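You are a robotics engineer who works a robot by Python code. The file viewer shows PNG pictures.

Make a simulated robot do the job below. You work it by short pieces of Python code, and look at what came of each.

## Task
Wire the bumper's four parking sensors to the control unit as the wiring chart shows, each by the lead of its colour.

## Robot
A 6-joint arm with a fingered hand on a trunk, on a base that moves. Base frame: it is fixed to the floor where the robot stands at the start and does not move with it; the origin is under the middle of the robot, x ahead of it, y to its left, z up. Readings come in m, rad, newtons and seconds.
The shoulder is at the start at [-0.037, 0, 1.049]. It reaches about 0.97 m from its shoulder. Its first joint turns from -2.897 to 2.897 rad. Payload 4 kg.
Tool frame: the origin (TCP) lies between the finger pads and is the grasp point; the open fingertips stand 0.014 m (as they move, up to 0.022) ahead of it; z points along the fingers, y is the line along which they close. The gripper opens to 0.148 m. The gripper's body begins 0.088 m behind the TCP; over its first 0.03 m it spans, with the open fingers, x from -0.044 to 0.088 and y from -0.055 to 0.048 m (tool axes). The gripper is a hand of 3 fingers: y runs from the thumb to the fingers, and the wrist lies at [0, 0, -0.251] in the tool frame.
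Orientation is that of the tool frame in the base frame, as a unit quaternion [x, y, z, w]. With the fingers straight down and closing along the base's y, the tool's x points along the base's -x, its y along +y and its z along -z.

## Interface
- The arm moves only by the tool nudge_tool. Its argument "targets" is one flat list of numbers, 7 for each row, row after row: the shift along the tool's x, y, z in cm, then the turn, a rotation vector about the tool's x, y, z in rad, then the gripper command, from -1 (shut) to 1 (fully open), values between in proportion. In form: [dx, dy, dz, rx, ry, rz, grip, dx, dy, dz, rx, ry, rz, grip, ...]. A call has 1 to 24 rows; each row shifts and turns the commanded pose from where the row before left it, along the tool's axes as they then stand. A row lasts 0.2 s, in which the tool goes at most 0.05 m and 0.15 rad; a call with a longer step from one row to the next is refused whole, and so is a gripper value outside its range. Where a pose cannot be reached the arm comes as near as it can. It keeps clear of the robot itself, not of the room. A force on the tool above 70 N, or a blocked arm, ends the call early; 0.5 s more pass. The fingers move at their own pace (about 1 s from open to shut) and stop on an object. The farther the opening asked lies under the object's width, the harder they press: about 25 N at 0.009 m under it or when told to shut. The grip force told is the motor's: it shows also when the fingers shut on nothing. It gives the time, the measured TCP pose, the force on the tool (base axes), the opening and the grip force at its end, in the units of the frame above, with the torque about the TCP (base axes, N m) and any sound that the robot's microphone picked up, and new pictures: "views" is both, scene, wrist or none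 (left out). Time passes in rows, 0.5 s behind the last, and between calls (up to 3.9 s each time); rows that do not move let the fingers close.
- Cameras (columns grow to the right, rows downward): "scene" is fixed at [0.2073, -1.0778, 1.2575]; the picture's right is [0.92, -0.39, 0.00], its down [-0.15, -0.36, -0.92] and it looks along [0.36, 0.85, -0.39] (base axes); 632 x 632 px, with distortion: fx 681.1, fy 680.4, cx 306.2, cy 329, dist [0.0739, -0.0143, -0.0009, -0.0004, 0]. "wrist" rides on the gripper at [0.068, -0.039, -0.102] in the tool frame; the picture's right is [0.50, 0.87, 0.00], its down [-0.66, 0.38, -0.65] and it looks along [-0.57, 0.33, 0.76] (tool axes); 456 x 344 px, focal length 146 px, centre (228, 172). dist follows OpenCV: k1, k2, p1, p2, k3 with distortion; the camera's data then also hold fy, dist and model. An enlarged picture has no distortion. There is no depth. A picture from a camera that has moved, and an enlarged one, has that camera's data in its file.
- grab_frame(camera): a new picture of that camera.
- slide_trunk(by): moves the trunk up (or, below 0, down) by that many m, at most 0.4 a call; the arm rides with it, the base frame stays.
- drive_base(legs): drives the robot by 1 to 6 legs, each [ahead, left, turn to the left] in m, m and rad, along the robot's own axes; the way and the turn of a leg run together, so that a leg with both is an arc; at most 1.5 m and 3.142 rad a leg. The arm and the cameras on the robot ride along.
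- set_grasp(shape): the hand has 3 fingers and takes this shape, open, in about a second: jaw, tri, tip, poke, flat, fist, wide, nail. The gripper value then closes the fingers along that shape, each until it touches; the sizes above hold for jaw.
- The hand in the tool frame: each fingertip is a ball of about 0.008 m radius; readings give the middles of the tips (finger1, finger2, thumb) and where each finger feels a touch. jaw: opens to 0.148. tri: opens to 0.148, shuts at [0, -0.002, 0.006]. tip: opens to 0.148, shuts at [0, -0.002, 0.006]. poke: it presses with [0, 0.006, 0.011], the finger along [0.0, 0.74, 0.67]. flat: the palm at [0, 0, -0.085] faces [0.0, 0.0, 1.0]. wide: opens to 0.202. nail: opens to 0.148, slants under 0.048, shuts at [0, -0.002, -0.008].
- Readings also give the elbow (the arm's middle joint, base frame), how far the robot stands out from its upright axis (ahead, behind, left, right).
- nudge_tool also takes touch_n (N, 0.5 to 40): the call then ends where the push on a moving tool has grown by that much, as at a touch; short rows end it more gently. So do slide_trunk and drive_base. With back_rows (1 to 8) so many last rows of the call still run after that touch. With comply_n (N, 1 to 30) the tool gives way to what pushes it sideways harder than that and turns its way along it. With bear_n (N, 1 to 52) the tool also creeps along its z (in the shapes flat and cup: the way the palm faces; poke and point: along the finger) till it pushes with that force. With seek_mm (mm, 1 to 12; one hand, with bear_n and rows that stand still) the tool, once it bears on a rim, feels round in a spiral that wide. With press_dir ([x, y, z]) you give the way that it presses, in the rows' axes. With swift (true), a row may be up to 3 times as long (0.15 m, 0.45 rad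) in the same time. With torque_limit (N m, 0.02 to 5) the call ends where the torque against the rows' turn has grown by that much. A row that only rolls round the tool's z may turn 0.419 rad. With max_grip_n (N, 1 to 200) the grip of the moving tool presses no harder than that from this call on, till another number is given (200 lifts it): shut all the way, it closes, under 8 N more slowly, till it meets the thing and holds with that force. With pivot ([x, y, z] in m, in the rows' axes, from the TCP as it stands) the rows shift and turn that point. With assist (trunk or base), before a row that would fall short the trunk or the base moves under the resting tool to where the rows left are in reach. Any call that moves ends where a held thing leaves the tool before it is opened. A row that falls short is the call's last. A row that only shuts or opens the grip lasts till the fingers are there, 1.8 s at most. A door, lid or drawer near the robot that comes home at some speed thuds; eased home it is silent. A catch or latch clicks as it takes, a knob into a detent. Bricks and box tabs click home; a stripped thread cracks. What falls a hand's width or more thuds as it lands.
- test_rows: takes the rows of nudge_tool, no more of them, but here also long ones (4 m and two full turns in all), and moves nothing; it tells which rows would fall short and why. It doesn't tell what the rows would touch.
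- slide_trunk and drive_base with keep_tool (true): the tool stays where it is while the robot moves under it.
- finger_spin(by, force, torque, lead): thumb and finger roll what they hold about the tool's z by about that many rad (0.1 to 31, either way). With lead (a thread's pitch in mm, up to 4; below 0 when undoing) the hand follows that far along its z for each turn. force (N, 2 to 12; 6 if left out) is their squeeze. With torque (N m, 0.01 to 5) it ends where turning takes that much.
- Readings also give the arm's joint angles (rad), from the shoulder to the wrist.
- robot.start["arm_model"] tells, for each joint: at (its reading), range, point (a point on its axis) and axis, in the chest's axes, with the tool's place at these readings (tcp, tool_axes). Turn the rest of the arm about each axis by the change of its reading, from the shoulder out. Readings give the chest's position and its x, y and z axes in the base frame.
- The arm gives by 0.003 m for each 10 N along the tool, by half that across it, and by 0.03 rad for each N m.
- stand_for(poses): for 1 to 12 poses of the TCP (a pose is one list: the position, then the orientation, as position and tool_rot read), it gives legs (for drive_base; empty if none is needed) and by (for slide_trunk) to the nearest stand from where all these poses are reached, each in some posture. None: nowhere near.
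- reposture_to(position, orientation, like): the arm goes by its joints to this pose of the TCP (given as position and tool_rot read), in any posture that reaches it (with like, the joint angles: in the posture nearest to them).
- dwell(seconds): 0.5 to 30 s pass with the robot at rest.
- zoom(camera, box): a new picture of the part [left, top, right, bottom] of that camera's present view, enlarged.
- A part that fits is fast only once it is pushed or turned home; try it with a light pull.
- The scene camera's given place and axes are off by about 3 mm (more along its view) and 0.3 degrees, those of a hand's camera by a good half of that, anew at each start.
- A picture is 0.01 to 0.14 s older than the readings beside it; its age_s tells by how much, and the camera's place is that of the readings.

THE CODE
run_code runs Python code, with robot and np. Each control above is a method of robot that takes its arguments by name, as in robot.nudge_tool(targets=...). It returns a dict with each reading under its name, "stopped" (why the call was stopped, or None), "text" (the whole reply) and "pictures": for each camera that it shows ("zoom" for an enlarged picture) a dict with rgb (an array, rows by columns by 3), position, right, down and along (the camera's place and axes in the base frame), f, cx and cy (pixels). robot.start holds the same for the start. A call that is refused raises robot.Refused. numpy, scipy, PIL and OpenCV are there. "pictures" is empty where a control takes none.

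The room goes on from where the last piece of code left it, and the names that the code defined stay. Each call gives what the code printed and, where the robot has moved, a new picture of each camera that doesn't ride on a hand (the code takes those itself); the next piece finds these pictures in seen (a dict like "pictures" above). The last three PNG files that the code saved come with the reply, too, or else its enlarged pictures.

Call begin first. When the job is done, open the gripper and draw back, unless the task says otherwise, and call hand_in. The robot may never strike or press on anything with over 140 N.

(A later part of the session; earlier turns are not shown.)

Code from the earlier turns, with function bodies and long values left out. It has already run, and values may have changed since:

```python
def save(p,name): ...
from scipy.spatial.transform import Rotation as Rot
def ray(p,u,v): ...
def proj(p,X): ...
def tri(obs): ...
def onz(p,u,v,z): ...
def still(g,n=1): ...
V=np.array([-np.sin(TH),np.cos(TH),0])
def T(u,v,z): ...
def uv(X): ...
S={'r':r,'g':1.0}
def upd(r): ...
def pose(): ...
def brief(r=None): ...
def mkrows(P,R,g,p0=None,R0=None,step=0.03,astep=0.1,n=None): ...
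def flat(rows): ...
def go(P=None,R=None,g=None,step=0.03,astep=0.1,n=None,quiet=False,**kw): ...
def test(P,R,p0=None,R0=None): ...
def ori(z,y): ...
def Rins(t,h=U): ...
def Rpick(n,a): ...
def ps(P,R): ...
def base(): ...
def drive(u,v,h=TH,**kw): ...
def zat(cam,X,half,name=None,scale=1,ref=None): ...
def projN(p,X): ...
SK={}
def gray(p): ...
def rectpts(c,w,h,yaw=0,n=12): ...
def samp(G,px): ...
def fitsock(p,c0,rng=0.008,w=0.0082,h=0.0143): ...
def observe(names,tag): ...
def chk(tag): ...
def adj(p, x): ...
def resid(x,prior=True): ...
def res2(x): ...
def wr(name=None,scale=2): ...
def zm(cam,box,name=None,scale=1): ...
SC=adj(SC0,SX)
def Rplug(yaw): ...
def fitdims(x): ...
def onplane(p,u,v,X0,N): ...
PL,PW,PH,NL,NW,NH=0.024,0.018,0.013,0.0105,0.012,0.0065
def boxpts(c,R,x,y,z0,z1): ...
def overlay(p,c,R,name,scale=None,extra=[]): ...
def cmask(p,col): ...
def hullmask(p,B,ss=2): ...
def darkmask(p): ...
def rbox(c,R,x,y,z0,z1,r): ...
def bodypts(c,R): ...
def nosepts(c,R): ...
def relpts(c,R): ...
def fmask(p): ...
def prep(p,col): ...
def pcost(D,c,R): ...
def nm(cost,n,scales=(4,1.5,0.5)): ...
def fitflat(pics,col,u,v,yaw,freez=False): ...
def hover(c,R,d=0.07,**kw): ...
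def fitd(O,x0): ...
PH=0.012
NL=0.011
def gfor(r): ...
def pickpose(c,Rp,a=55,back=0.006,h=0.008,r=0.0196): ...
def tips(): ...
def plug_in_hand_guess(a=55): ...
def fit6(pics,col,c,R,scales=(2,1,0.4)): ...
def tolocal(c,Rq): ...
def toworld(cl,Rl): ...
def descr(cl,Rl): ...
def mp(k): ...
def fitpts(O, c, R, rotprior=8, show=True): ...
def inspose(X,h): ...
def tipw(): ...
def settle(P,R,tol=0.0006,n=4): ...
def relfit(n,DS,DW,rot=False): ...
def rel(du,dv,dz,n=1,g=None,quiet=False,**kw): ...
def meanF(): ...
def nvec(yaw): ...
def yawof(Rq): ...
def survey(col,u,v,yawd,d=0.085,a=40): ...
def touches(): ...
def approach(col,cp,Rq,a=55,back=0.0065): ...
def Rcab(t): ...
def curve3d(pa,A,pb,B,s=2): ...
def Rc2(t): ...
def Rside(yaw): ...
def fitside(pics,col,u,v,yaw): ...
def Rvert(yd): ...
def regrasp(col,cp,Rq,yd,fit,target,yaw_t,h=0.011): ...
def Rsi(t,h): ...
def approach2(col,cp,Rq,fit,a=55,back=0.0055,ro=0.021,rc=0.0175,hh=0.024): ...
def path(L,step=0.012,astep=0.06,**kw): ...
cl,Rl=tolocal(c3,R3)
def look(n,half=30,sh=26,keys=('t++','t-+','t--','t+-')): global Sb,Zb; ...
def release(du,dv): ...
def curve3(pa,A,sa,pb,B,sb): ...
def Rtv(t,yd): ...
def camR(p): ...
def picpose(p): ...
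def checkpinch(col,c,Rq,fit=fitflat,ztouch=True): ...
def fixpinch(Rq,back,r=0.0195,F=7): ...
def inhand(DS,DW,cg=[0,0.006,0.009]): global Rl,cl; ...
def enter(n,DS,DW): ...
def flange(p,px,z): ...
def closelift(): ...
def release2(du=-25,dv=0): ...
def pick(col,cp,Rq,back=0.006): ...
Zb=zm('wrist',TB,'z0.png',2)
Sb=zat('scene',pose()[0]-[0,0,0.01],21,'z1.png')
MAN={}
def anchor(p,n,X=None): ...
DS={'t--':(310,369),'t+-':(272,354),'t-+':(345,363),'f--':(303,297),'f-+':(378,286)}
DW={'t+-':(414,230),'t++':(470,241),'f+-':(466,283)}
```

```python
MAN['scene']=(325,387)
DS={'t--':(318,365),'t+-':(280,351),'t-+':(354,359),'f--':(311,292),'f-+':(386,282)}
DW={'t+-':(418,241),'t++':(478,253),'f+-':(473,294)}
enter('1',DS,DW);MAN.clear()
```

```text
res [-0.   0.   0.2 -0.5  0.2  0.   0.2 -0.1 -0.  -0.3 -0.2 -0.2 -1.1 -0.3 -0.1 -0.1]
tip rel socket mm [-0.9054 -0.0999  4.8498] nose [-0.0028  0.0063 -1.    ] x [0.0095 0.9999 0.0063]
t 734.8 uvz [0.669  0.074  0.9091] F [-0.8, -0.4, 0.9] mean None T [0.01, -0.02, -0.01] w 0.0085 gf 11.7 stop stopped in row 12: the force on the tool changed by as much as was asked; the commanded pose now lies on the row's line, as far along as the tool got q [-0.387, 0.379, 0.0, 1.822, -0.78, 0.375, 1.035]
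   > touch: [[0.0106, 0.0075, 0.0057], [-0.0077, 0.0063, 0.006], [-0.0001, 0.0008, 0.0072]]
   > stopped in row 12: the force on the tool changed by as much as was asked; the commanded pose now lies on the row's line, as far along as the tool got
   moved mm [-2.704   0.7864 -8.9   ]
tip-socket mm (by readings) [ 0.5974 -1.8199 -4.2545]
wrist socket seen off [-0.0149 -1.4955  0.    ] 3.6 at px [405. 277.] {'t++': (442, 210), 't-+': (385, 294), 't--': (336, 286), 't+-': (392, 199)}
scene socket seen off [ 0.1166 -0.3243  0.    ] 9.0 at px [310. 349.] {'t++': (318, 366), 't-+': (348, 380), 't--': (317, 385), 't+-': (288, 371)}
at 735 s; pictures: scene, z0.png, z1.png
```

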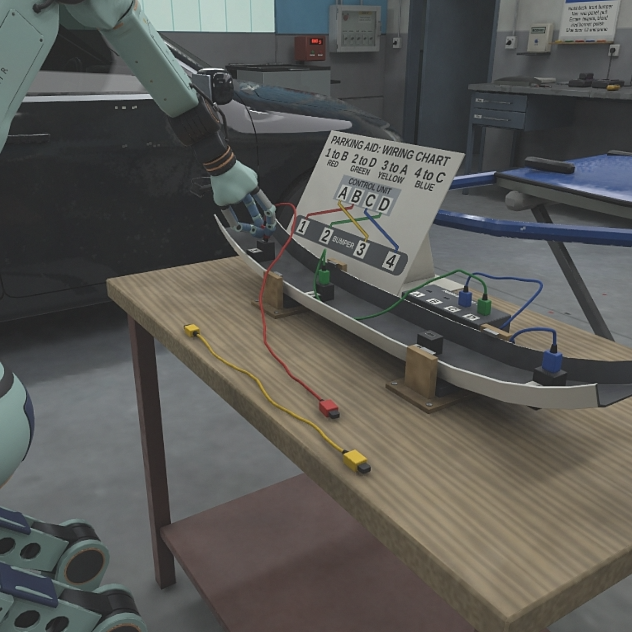

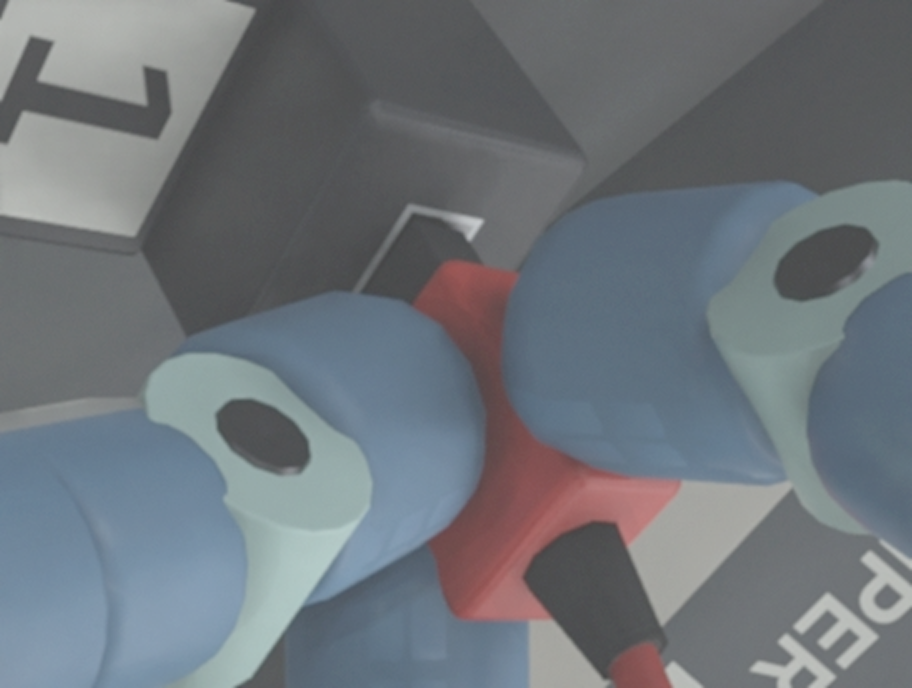

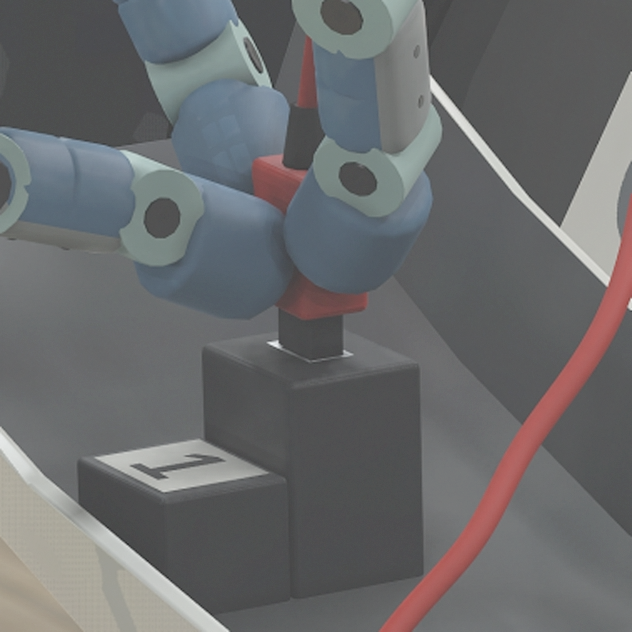

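```python
rel(0,0,0,2,max_grip_n=20,quiet=True)
r=rel(0,0,-15,18,touch_n=17);print(r['text'][-400:])
Sb=zat('scene',SK['1']+[0,0,0.01],24,'z1.png')
```

```text
t 739.8 uvz [0.6711 0.0736 0.9006] F [-2.9, 0.6, 11.0] mean None T [0.05, -0.06, -0.01] w 0.0098 gf 20.1 stop None q [-0.384, 0.396, 0.0, 1.833, -0.838, 0.353, 1.094]
   > touch: [[0.01, 0.0069, 0.0042], [-0.0084, 0.0052, 0.0049], [0.0002, 0.0013, 0.0059]]
   > heard: snap
   moved mm [ 1.9515 -0.4492 -8.2   ]
396, 0.0, 1.833, -0.838, 0.353, 1.094]
elbow: [0.3055, 0.0191, 1.3426]
joints allow a turn about the tool's z of: [1.92, -4.014]
trunk travel left (down, up): [-0.199, 0.118]
robot x, y, heading: [0.1318, -0.08, 0.171]
stands out: [0.575, 0.31, 0.36, 0.26]
chest position: [0.067, -0.0884, 1.0529]
chest axes: [[0.9697, 0.167, -0.1784], [-0.1698, 0.9855, 0.0001], [0.1758, 0.0302, 0.984]]
heard: snap
at 740 s; pictures: scene, z1.png
```

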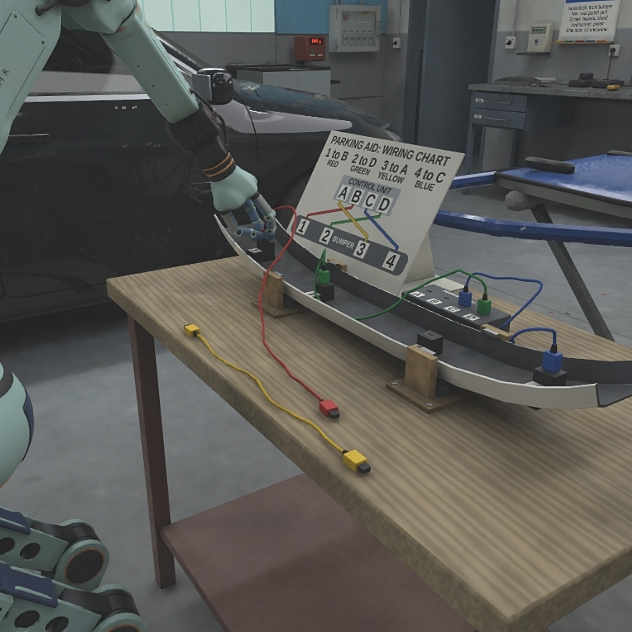

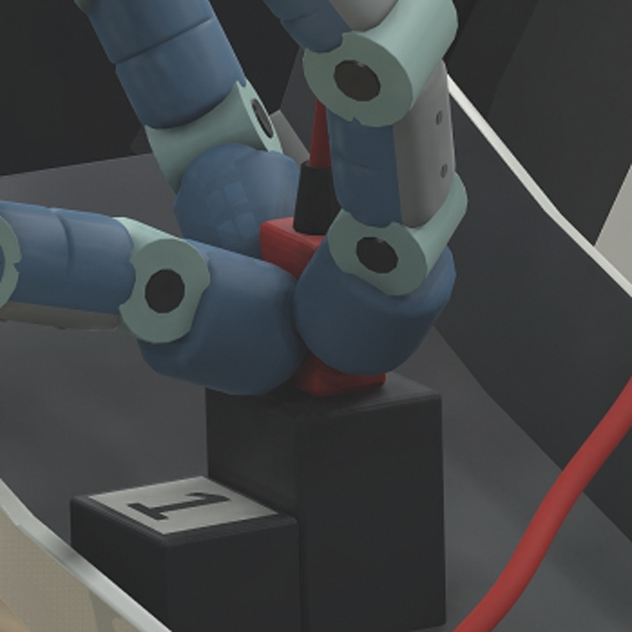

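```python
rel(0,0,-2,4,touch_n=5)
release2()
Sb=zat('scene',SK['1']+[0,0,0.01],24,'z1.png')
```

```text
t 741.1 uvz [0.6711 0.0736 0.9001] F [-4.2, 1.5, 13.9] mean None T [0.03, -0.08, 0.03] w 0.0095 gf 19.7 stop None q [-0.384, 0.396, 0.0, 1.833, -0.848, 0.349, 1.103]
   > touch: [[0.0105, 0.0072, 0.0038], [-0.0086, 0.0058, 0.0046], [-0.0003, 0.0018, 0.0062]]
   moved mm [ 0.   0.  -0.5]
t 742.2 uvz [0.67   0.0743 0.9004] F [-4.2, 2.0, 2.4] mean None T [-0.01, 0.01, 0.01] w 0.0094 gf 20.2 stop None q [-0.384, 0.396, 0.0, 1.824, -0.815, 0.361, 1.07]
   > touch: [[0.0105, 0.0078, 0.0043], [-0.0073, 0.0054, 0.0049], [0.0005, 0.0013, 0.007]]
   moved mm [-1.1113  0.6042  0.3   ]
t 744.5 uvz [0.6716 0.0737 0.9051] F [0.2, -0.3, -0.2] mean None T [0.0, 0.01, -0.03] w 0.0251 gf 0.1 stop None q [-0.386, 0.391, 0.0, 1.82, -0.798, 0.368, 1.052]
   moved mm [1.2057 0.4962 4.4   ]
t 745.8 uvz [0.6692 0.0742 0.9136] F [0.5, -0.1, 0.1] mean None T [-0.02, 0.01, 0.01] w 0.0248 gf 0.0 stop None q [-0.389, 0.372, 0.0, 1.824, -0.773, 0.382, 1.028]
   moved mm [-2.4437  0.5369  8.5   ]
t 750.8 uvz [0.6347 0.0732 1.0086] F [1.0, 0.6, -0.5] mean None T [0.0, -0.01, 0.01] w 0.0319 gf 0.2 stop None q [-0.431, 0.162, 0.0, 1.845, -0.574, 0.553, 0.831]
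   moved mm [-27.6067   1.2608  70.3   ]
at 751 s; pictures: scene, z1.png
```

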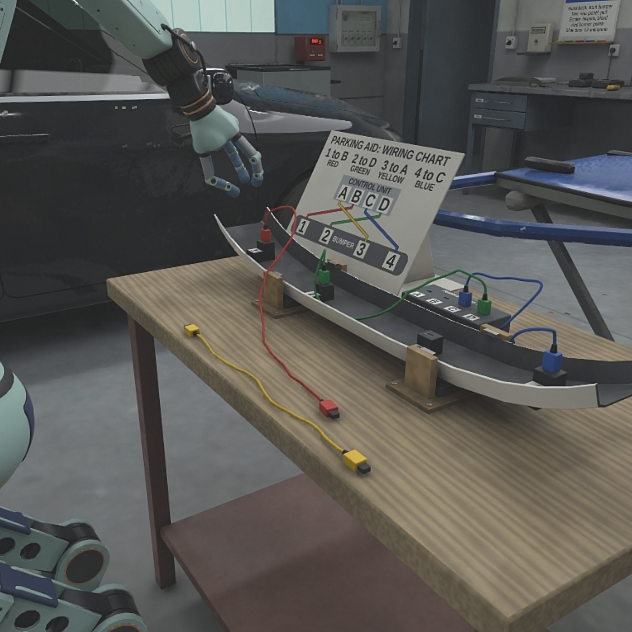

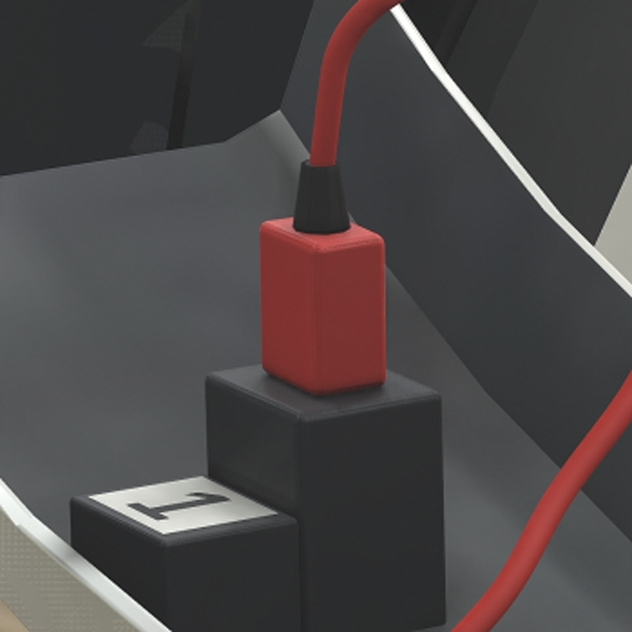

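```python
X=onz(SC,329,408,0.808);print(uv(X))
p=zat('scene',X,45,'z1.png');cp,Rq=fitflat([p],'red',*uv(X)[:2],np.radians(-90));overlay(p,cp,Rq,'z1.png');print(uv(cp),np.degrees(yawof(Rq)))
```

```text
[ 0.4768 -0.4426  0.808 ]
red [ 0.4783 -0.4395  0.8057] yaw -100.0 cost -1.193
[ 0.4783 -0.4395  0.8057] -99.9876739278887
at 751 s; pictures: z1.png
```

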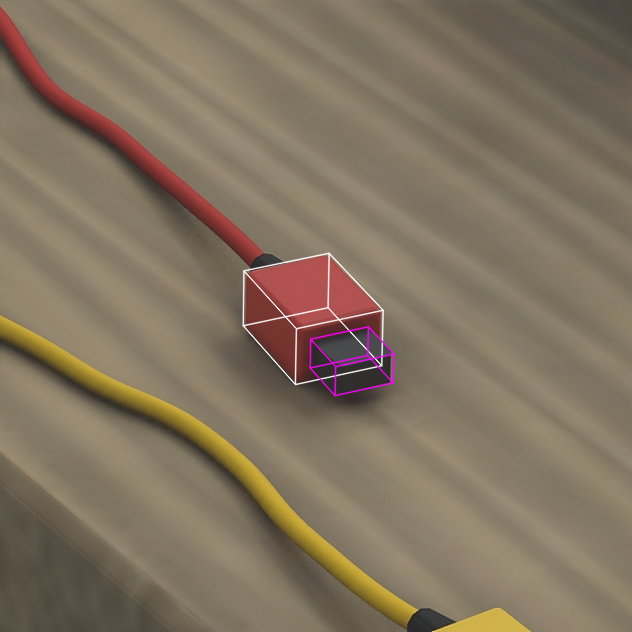

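```python
n=Rq.apply([0,0,1])
go(T(0.52,-0.02,1.06),Rins(10),quiet=True)
drive(0.11,-0.24)
Pp,Rr=pickpose(cp,Rq,a=55,back=0.005,h=0.009,r=0.021)
print(test(cp+[0,0,0.13]-0.02*n,Rpick(n,25))[:400])
print(test(Pp,Rr)[:400])
```

```text
t 754.5 uvz [ 0.5156 -0.1552  1.0598] F [1.1, -0.4, 0.0] mean None T [0.03, 0.02, 0.03] w 0.0319 gf 0.0 stop None q [-0.227, -0.079, 0.0, 1.902, -0.094, 0.97, 0.265]
base [ 0.1145 -0.2351] 9.969465635276324
every row is in reach
fingertips at the last pose, as now bent (base frame): [[0.528, -0.32, 0.925], [0.57, -0.32, 0.925], [0.549, -0.353, 0.94]]
every row is in reach
fingertips at the last pose, as now bent (base frame): [[0.527, -0.342, 0.807], [0.569, -0.342, 0.807], [0.548, -0.363, 0.837]]
at 755 s; pictures: scene
```

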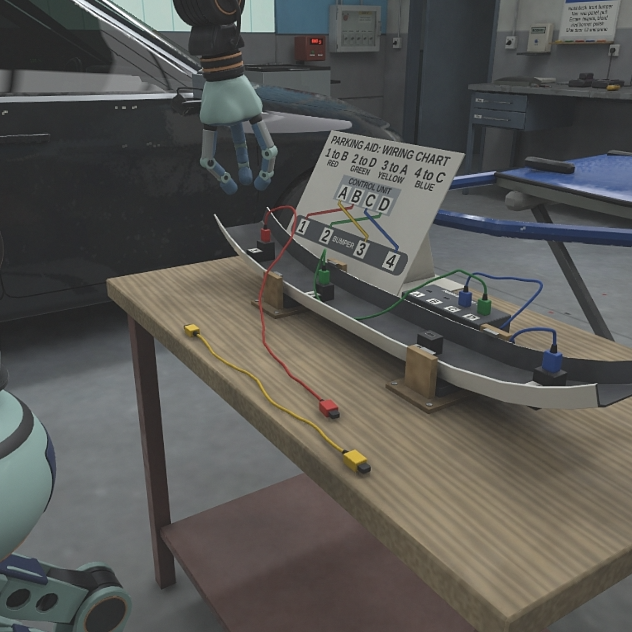

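```python
ok=pick('red',cp,Rq);print(ok);brief()
```

```text
red [ 0.4773 -0.4431  0.8057] yaw -98.7 cost -1.278
t 766.4 uvz [ 0.4782 -0.4386  0.8208] F [-0.1, -0.4, 1.2] mean None T [0.02, -0.03, 0.02] w 0.0311 gf 0.0 stop stopped in row 14: the force on the tool changed by as much as was asked; the commanded pose now lies on the row's line, as far along as the tool got q [0.002, 0.616, 0.0, 2.035, -1.213, 1.04, -0.36]
   > touch: [[0.0227, 0.0176, 0.0106], [-0.0235, 0.0183, 0.0111], -]
   > stopped in row 14: the force on the tool changed by as much as was asked; the commanded pose now lies on the row's line, as far along as the tool got
   err mm [ 0.0425 -0.515   6.0574] deg 0.19
[array([ 0.4589, -0.4345,  0.8081]), array([ 0.4977, -0.44  ,  0.8087]), array([ 0.4759, -0.4564,  0.8361])]
dz -0.2
red [ 0.4766 -0.4417  0.8057] yaw -98.4 cost -1.368
pinch mid in plug frame mm (x, down, nose) [-1.4442 -2.2    -5.6761] yaw err 1.0
t 771.3 uvz [ 0.4763 -0.4361  0.8198] F [0.1, -0.7, 6.3] mean None T [-0.02, -0.01, -0.03] w 0.0242 gf 0.1 stop stopped in row 12: the force on the tool changed by as much as was asked; the commanded pose now lies on the row's line, as far along as the tool got q [-0.007, 0.618, 0.0, 2.037, -1.211, 1.044, -0.353]
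   > touch: [[0.02, 0.0175, 0.0107], [-0.0203, 0.0178, 0.0106], -]
   > stopped in row 12: the force on the tool changed by as much as was asked; the commanded pose now lies on the row's line, as far along as the tool got
   moved mm [-0.2818  1.2691 -3.3   ]
[[0.0174, 0.0097, 0.0055], [-0.0172, 0.0099, 0.0072], [0.0, -0.0208, 0.0055]]
dz -0.7
red [ 0.4773 -0.4434  0.8057] yaw -98.8 cost -1.283
pinch mid in plug frame mm (x, down, nose) [ 0.5431 -2.2    -9.4054] yaw err 0.7
t 776.3 uvz [ 0.4769 -0.4373  0.82  ] F [-0.7, -1.0, 6.3] mean None T [-0.03, 0.0, 0.01] w 0.0246 gf 0.2 stop stopped in row 11: the force on the tool changed by as much as was asked; the commanded pose now lies on the row's line, as far along as the tool got q [0.0, 0.618, 0.0, 2.037, -1.216, 1.04, -0.353]
   > touch: [[0.02, 0.0155, 0.0108], [-0.0201, 0.0159, 0.0119], -]
   > stopped in row 11: the force on the tool changed by as much as was asked; the commanded pose now lies on the row's line, as far along as the tool got
   moved mm [-0.2535  0.8577 -2.5   ]
[[0.0172, 0.0091, 0.0059], [-0.017, 0.0102, 0.0062], [0.0005, -0.0208, 0.006]]
dz -0.5
red [ 0.4775 -0.4447  0.8057] yaw -97.6 cost -1.284
pinch mid in plug frame mm (x, down, nose) [ 0.8064 -2.2    -7.7197] yaw err 1.9
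t 781.8 uvz [ 0.4771 -0.4411  0.8202] F [-1.1, -1.5, 5.6] mean None T [-0.01, 0.01, 0.01] w 0.0247 gf 0.0 stop stopped in row 11: the force on the tool changed by as much as was asked; the commanded pose now lies on the row's line, as far along as the tool got q [0.007, 0.62, 0.0, 2.033, -1.22, 1.038, -0.356]
   > touch: [[0.0203, 0.016, 0.0113], [-0.0196, 0.017, 0.0109], -]
   > stopped in row 11: the force on the tool changed by as much as was asked; the commanded pose now lies on the row's line, as far along as the tool got
   moved mm [-0.5341 -0.7175 -4.3   ]
[[0.0168, 0.0086, 0.0057], [-0.017, 0.0104, 0.0049], [0.0008, -0.0203, 0.006]]
dz -0.4
red [ 0.4762 -0.4477  0.8057] yaw -96.7 cost -1.229
pinch mid in plug frame mm (x, down, nose) [-0.2502 -2.2    -8.4458] yaw err 2.8
False
t 781.8 uvz [ 0.4771 -0.4411  0.8202] F [-1.1, -1.5, 5.6] mean None T [-0.01, 0.01, 0.01] w 0.0247 gf 0.0 stop stopped in row 11: the force on the tool changed by as much as was asked; the commanded pose now lies on the row's line, as far along as the tool got q [0.007, 0.62, 0.0, 2.033, -1.22, 1.038, -0.356]
   > touch: [[0.0203, 0.016, 0.0113], [-0.0196, 0.017, 0.0109], -]
   > stopped in row 11: the force on the tool changed by as much as was asked; the commanded pose now lies on the row's line, as far along as the tool got
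at 782 s; pictures: scene, z0.png
```

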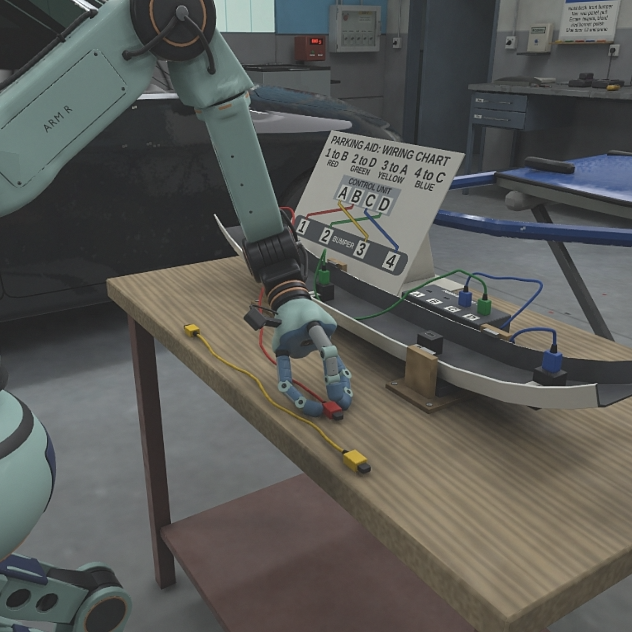

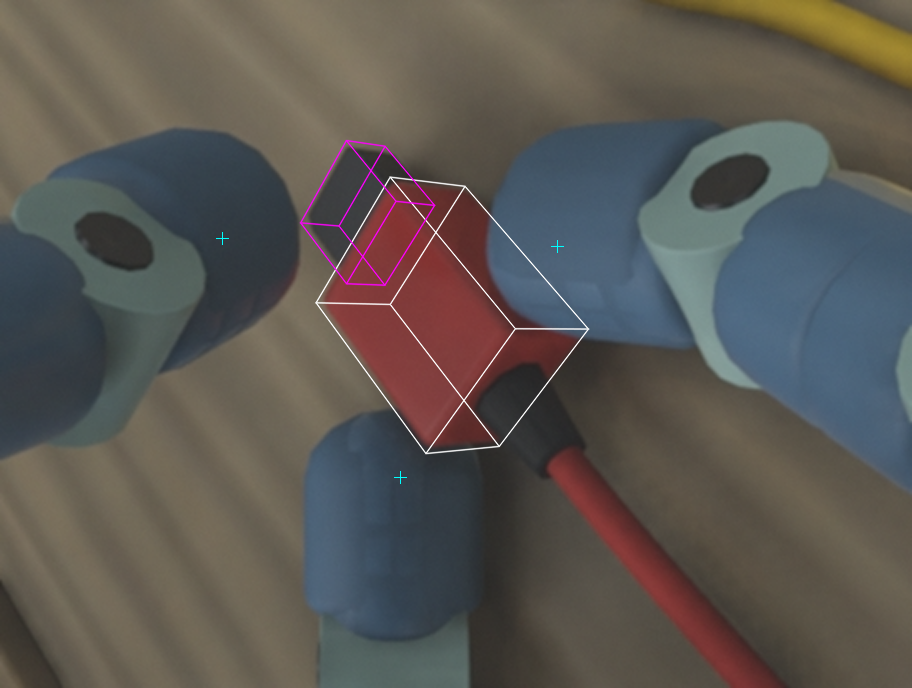

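```python
p=zat('scene',cp,45,'z1.png');c5,R5=fitflat([p],'red',*uv(cp)[:2],yawof(Rq));overlay(p,c5,R5,'z1.png')
for i in range(3):
    upd(robot.dwell(seconds=0.5));c2,R2=checkpinch('red',c5,R5)
```

```text
red [ 0.479  -0.4454  0.8057] yaw -97.3 cost -1.109
dz -0.0
red [ 0.4763 -0.448   0.8057] yaw -96.8 cost -1.263
pinch mid in plug frame mm (x, down, nose) [ 0.4727 -2.2    -8.7178] yaw err 2.6
dz -0.8
red [ 0.4767 -0.4472  0.8057] yaw -96.3 cost -1.218
pinch mid in plug frame mm (x, down, nose) [ 0.3774 -2.2    -8.5799] yaw err 3.1
dz -1.2
red [ 0.4766 -0.4466  0.8057] yaw -96.3 cost -1.24
pinch mid in plug frame mm (x, down, nose) [-0.1292 -2.2    -8.2588] yaw err 3.1
at 783 s; pictures: scene, z1.png, z0.png
```

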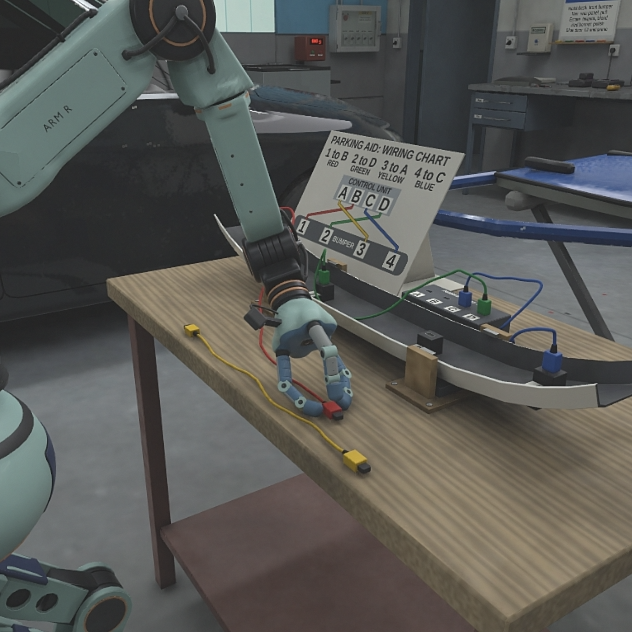

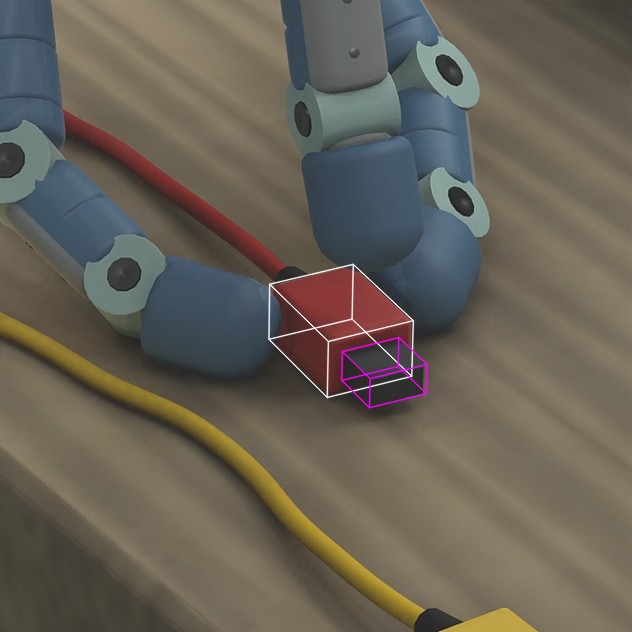

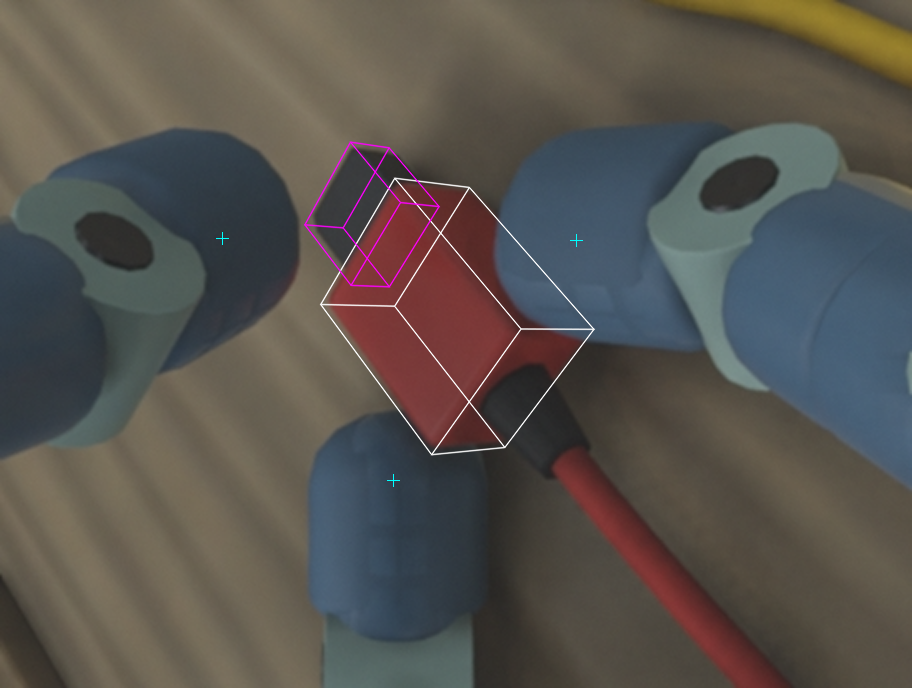

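```python
print(PW,PH,PL,NL)
rel(0,0,2,2,g=gfor(0.025),quiet=True)
fixpinch(R2,0.0055,r=0.0225)
c2,R2=checkpinch('red',c2,R2)
upd(robot.dwell(seconds=0.5));c2,R2=checkpinch('red',c2,R2)
```

```text
0.018 0.012 0.024 0.011
t 789.5 uvz [ 0.4762 -0.4434  0.8206] F [-0.6, -1.5, 6.3] mean None T [-0.02, -0.02, -0.02] w 0.029 gf 0.1 stop stopped in row 11: the force on the tool changed by as much as was asked; the commanded pose now lies on the row's line, as far along as the tool got q [0.012, 0.616, 0.0, 2.037, -1.223, 1.037, -0.358]
   > touch: [[0.0221, 0.0181, 0.0112], [-0.0219, 0.017, 0.0117], -]
   > stopped in row 11: the force on the tool changed by as much as was asked; the commanded pose now lies on the row's line, as far along as the tool got
   moved mm [-2.3628  0.4209 -2.6   ]
[[0.0182, 0.0102, 0.0056], [-0.019, 0.0114, 0.0063], [0.0, -0.022, 0.0055]]
dz -0.3
red [ 0.4772 -0.4486  0.8057] yaw -93.6 cost -1.354
pinch mid in plug frame mm (x, down, nose) [ 0.0459 -2.2    -7.9709] yaw err 5.8
dz -0.5
red [ 0.477  -0.4483  0.8057] yaw -94.0 cost -1.352
pinch mid in plug frame mm (x, down, nose) [-0.0177 -2.2    -7.5308] yaw err 5.4
at 790 s; pictures: scene, z0.png
```

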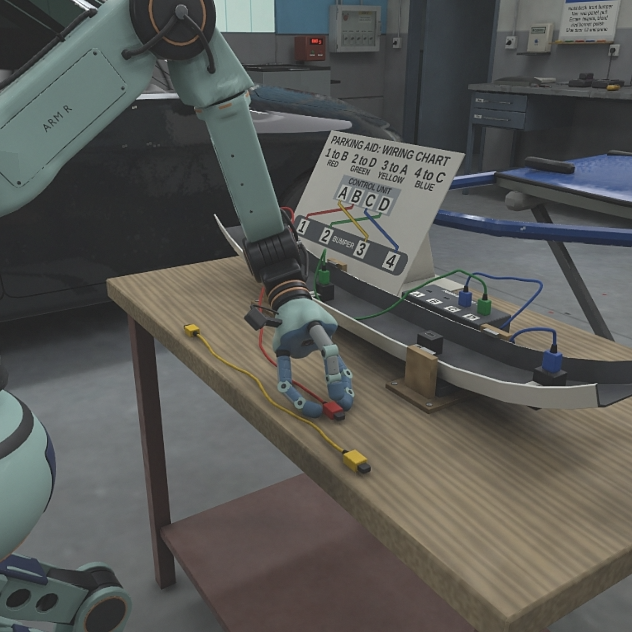

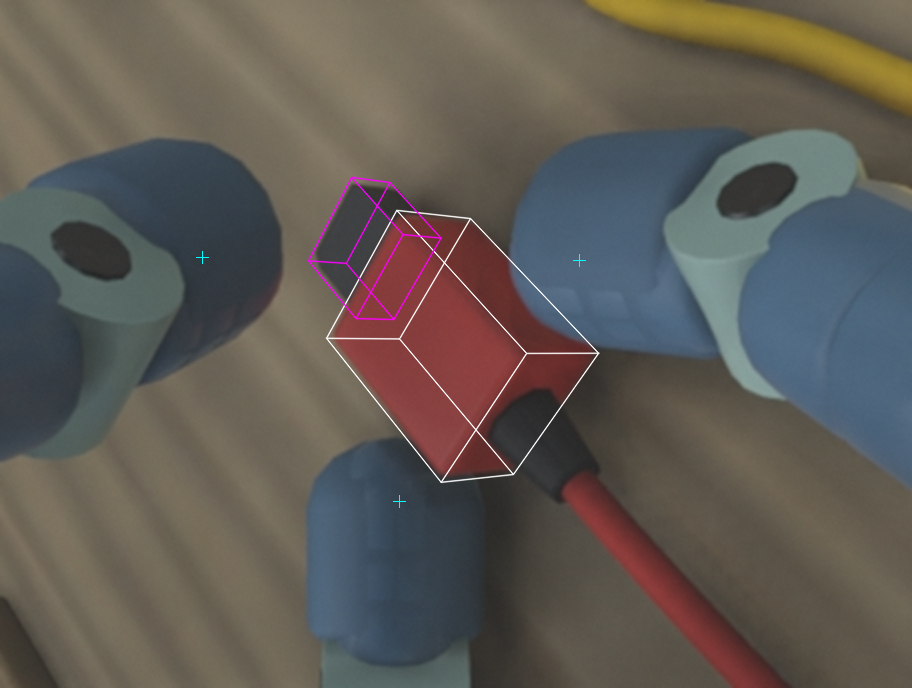

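```python
rel(0,0,6,3,g=gfor(0.026),quiet=True)
Zq=zat('wrist',c2,40)
P,R=pose();Q=Rot.from_rotvec([0,0,np.radians(5)])
mid=P+R.apply([0,0.009,0.006])
n=R2.apply([0,0,1])
go(mid+Q.apply(P-mid)+0.002*n,Q*R,step=0.003,astep=0.03,quiet=True)
rel(0,0,0,2,g=gfor(0.0235),quiet=True)
rel(0,0,-12,16,touch_n=7)
c2,R2=checkpinch('red',c2,R2)
upd(robot.dwell(seconds=0.5));c2,R2=checkpinch('red',c2,R2);print(S['r']['fingertips'])
```

```text
t 795.9 uvz [ 0.4769 -0.4451  0.8211] F [0.8, -0.8, 6.0] mean None T [0.0, -0.02, 0.01] w 0.0305 gf 0.0 stop stopped in row 12: the force on the tool changed by as much as was asked; the commanded pose now lies on the row's line, as far along as the tool got q [0.012, 0.597, 0.0, 2.098, -1.328, 0.998, -0.318]
   > touch: [[0.0226, 0.0171, 0.0114], [-0.0235, 0.0176, 0.0105], -]
   > stopped in row 12: the force on the tool changed by as much as was asked; the commanded pose now lies on the row's line, as far along as the tool got
   moved mm [-1.7681 -0.8024 -3.6   ]
dz 0.4
red [ 0.4781 -0.4494  0.8057] yaw -95.0 cost -1.468
pinch mid in plug frame mm (x, down, nose) [ 1.7521 -2.2    -6.5691] yaw err -0.6
dz 0.0
red [ 0.4781 -0.4492  0.8057] yaw -95.1 cost -1.447
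pinch mid in plug frame mm (x, down, nose) [ 1.6331 -2.2    -6.4521] yaw err -0.6
[[0.0202, 0.0111, 0.0051], [-0.0195, 0.0115, 0.0062], [0.0, -0.0245, 0.006]]
at 796 s; pictures: scene, z0.png
```

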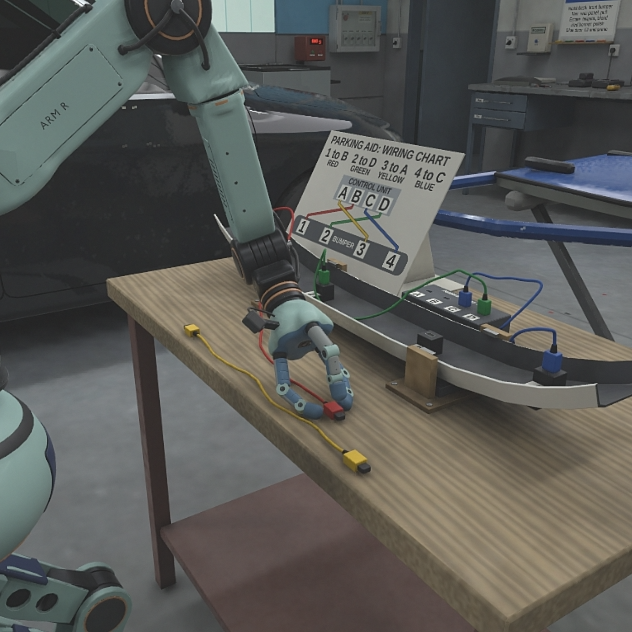

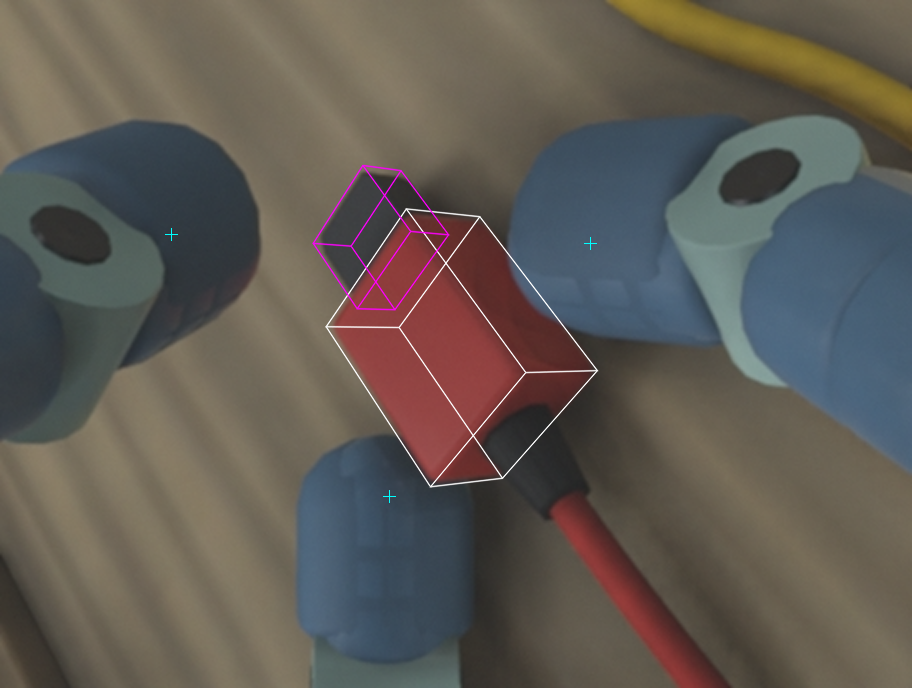

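```python
d=uv(Rplug(yawof(R2)).apply([-0.0014,0,0]))*1000
rel(d[0],d[1],2,2,quiet=True);rel(0,0,0,2,g=gfor(0.021),quiet=True)
rel(0,0,-8,11,touch_n=7);print(S['r']['fingertips'])
c2,R2=checkpinch('red',c2,R2)
if abs(S['l'][2]+0.006)<0.0014 and abs(S['l'][0])<0.0018: closelift();print('closed')
```

```text
t 800.8 uvz [ 0.4784 -0.4464  0.8195] F [-0.5, -1.9, 6.1] mean None T [-0.01, -0.02, 0.05] w 0.0259 gf 0.1 stop stopped in row 9: the force on the tool changed by as much as was asked; the commanded pose now lies on the row's line, as far along as the tool got q [0.014, 0.6, 0.0, 2.093, -1.328, 0.998, -0.319]
   > touch: [[0.0198, 0.0164, 0.0106], [-0.021, 0.017, 0.0111], -]
   > stopped in row 9: the force on the tool changed by as much as was asked; the commanded pose now lies on the row's line, as far along as the tool got
   moved mm [ 1.4875 -0.7728 -1.8   ]
[[0.0179, 0.0098, 0.0048], [-0.0179, 0.0099, 0.0059], [0.0, -0.0209, 0.0059]]
dz -1.0
red [ 0.4772 -0.4507  0.8057] yaw -95.3 cost -1.286
pinch mid in plug frame mm (x, down, nose) [ 0.0551 -2.2    -7.1004] yaw err -0.7
t 803.8 uvz [ 0.4797 -0.4478  0.8192] F [-0.2, 0.2, -0.5] mean [-0.01, -0.06, 0.68] T [0.02, -0.01, -0.04] w 0.0087 gf 12.0 stop None q [0.016, 0.602, 0.0, 2.091, -1.33, 0.997, -0.319]
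   > touch: [[0.0093, 0.0059, 0.0046], [-0.0091, 0.0069, 0.0045], [-0.0004, 0.0002, 0.007]]
   moved mm [ 1.2839 -1.346  -0.3   ]
[[0.0147, 0.0058, 0.0054], [-0.0136, 0.0056, 0.0052], [-0.0008, -0.0043, 0.0036]]
t 805.3 uvz [ 0.4794 -0.4459  0.8403] F [0.2, 0.2, 0.1] mean None T [0.04, -0.01, -0.03] w 0.0092 gf 11.7 stop None q [0.014, 0.55, 0.0, 2.103, -1.304, 1.007, -0.367]
   > touch: [[0.0094, 0.0058, 0.0036], [-0.0085, 0.0049, 0.0055], [-0.0001, 0.0013, 0.0074]]
   moved mm [-0.275   1.8773 21.1   ]
[[0.0147, 0.0058, 0.0054], [-0.0136, 0.0056, 0.0052], [-0.0008, -0.0043, 0.0036]]
[[0.0147, 0.0058, 0.0054], [-0.0136, 0.0056, 0.0052], [-0.0008, -0.0043, 0.0036]] touch: [[0.0085, 0.0058, 0.005], [-0.0087, 0.0061, 0.0053], [-0.0001, 0.0014, 0.0077]] 0.0103
closed
at 808 s; pictures: scene, z0.png, z1.png, z2.png
```

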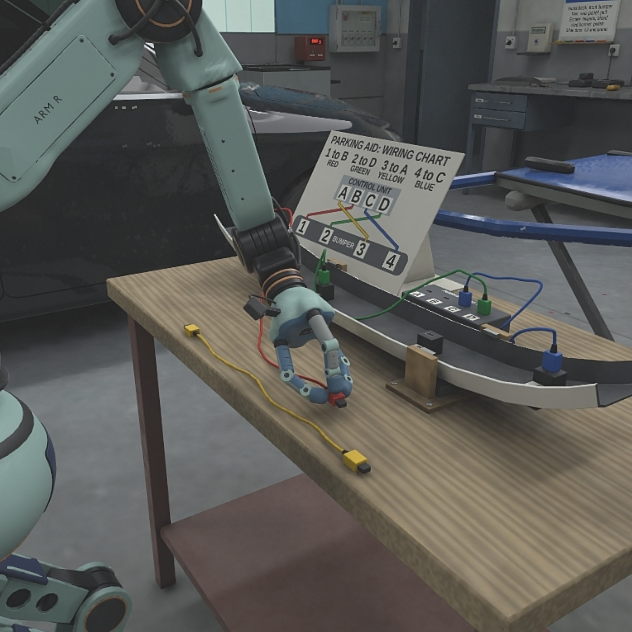

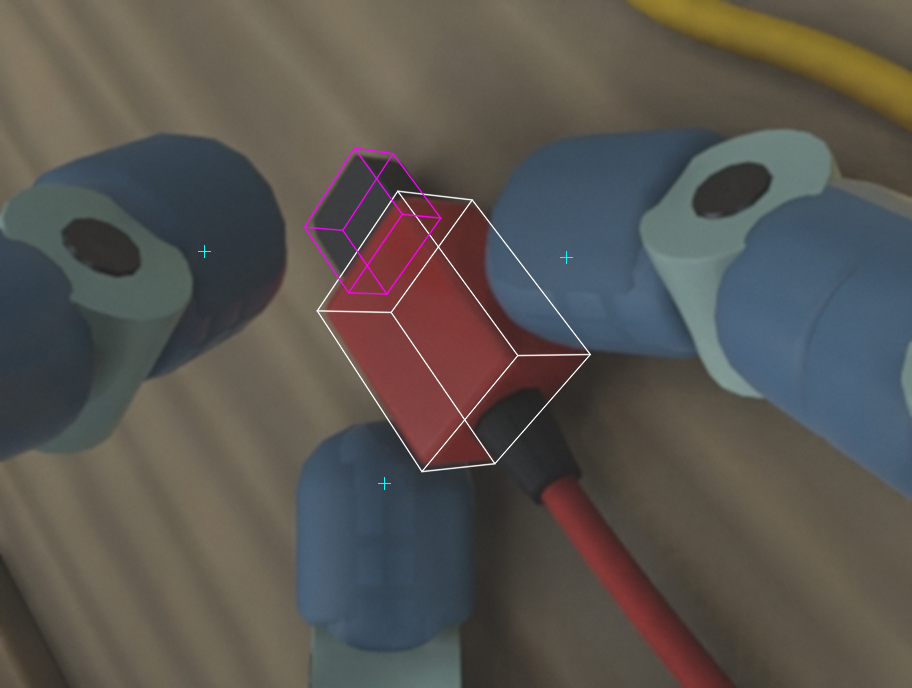

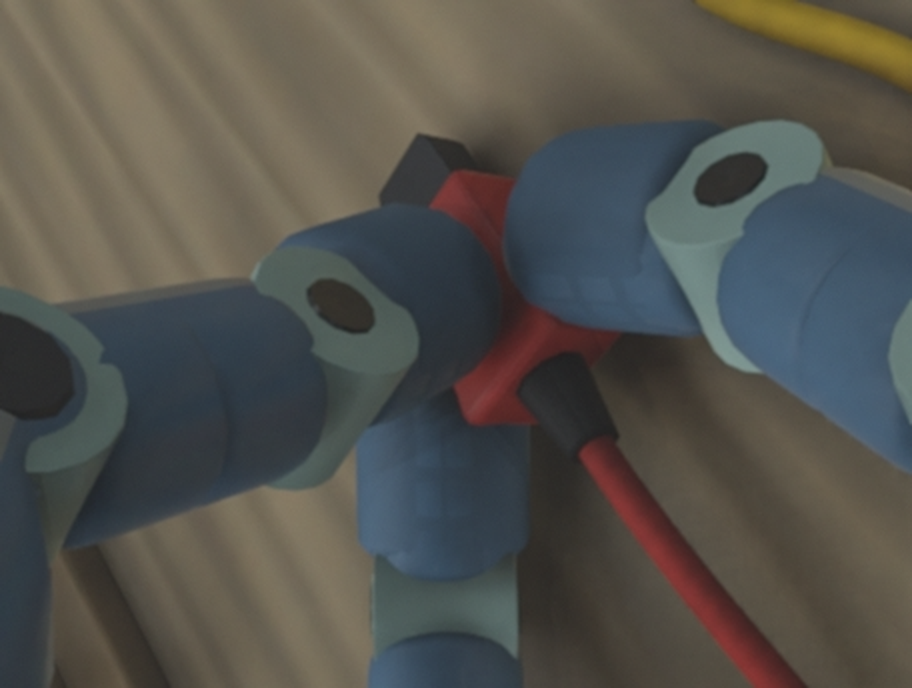

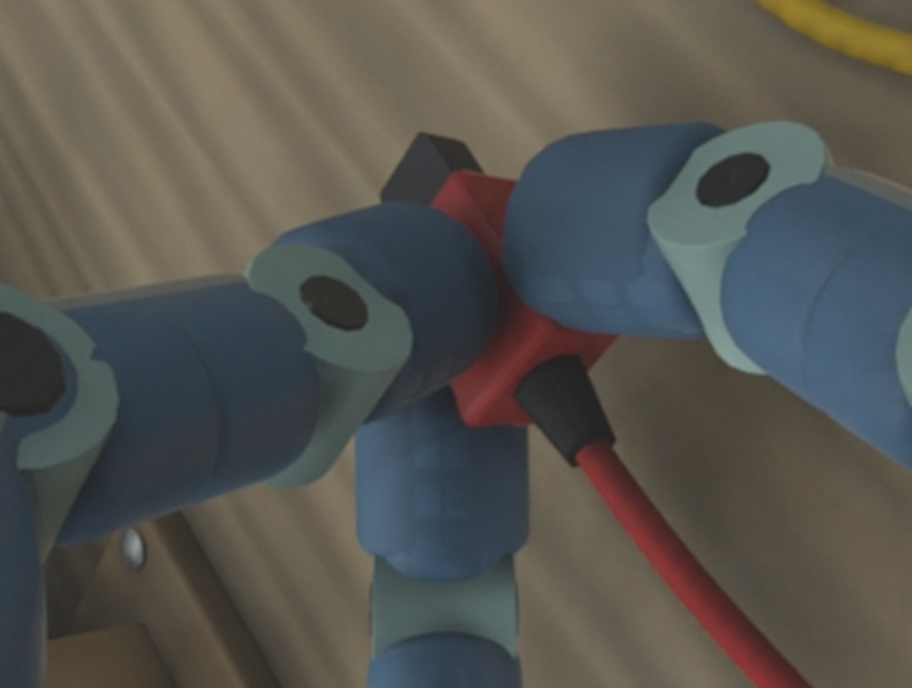

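```python
Rm=Rot.from_rotvec([0,0,0.85])*Rins(8)
print(test(SK['B']+T(-0.012,0,0.09),Rins(29))[:200])
path([(T(0.49,-0.40,0.92),Rpick(-V,40)),(T(0.56,-0.33,1.01),Rm)],step=0.012)
zm('scene',[200,130,560,490],'z1.png');wr('z0.png')
```

```text
every row is in reach
fingertips at the last pose, as now bent (base frame): [[0.842, -0.154, 0.943], [0.847, -0.182, 0.944], [0.835, -0.17, 0.94]]
t 814.6 uvz [ 0.5596 -0.3299  1.0103] F [0.0, 0.2, -0.3] mean None T [0.01, -0.05, 0.0] w 0.0097 gf 11.8 stop None q [0.283, 0.154, 0.0, 1.742, 0.209, 1.026, -1.239]
   > touch: [[0.009, 0.0065, 0.005], [-0.0087, 0.0064, 0.0047], [0.0005, 0.001, 0.0061]]
[[0.0147, 0.0058, 0.0054], [-0.0136, 0.0056, 0.0052], [-0.0008, -0.0043, 0.0036]]
at 815 s; pictures: scene, z1.png, z0.png
```

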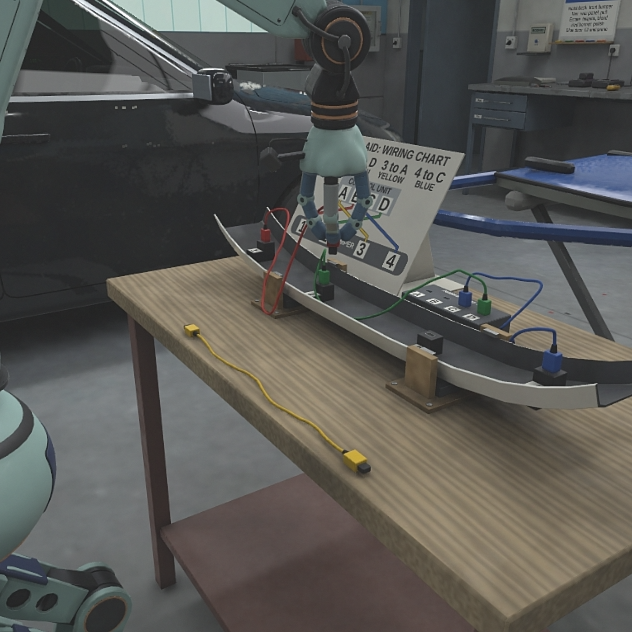

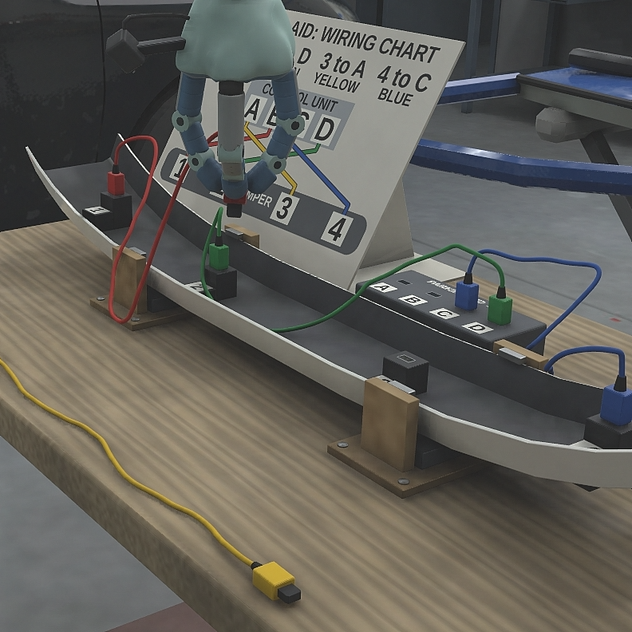

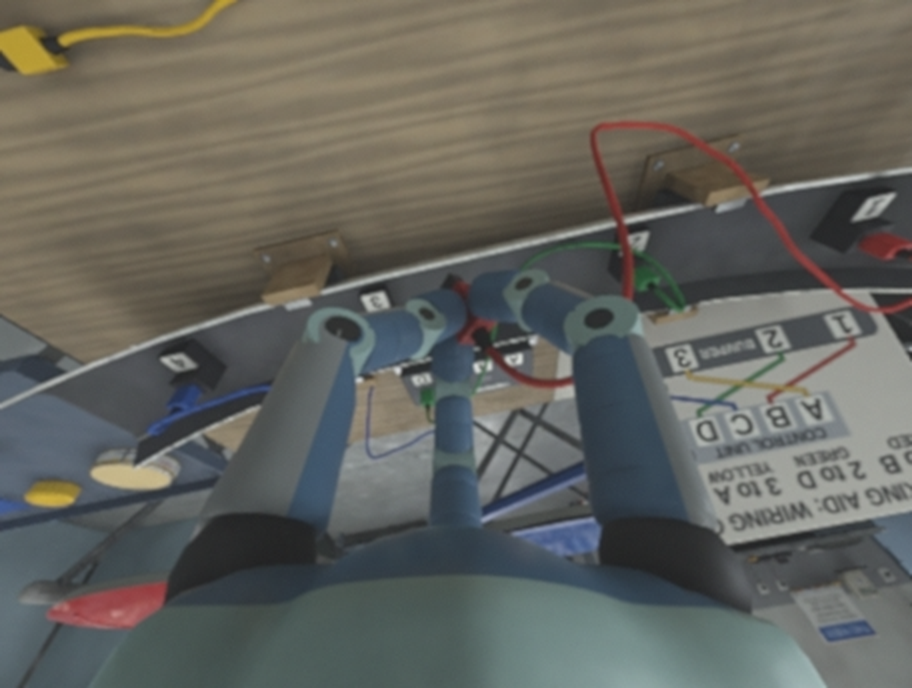

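```python
Rm2=Rot.from_rotvec([0,0,0.4])*Rins(18)
path([(T(0.59,-0.41,1.10),Rm)],step=0.008,touch_n=2.5)
zm('scene',[200,100,560,460],'z1.png');wr('z0.png')
```

```text
t 820.2 uvz [ 0.5911 -0.408   1.0992] F [-0.8, -0.7, -0.7] mean None T [-0.01, 0.01, 0.06] w 0.0097 gf 12.0 stop None q [0.431, 0.244, 0.0, 1.351, 0.209, 1.34, -1.319]
   > touch: [[0.0091, 0.0056, 0.0063], [-0.0084, 0.0066, 0.0054], [0.0003, 0.0012, 0.0066]]
[[0.0147, 0.0058, 0.0054], [-0.0136, 0.0056, 0.0052], [-0.0008, -0.0043, 0.0036]]
at 820 s; pictures: scene, z1.png, z0.png
```

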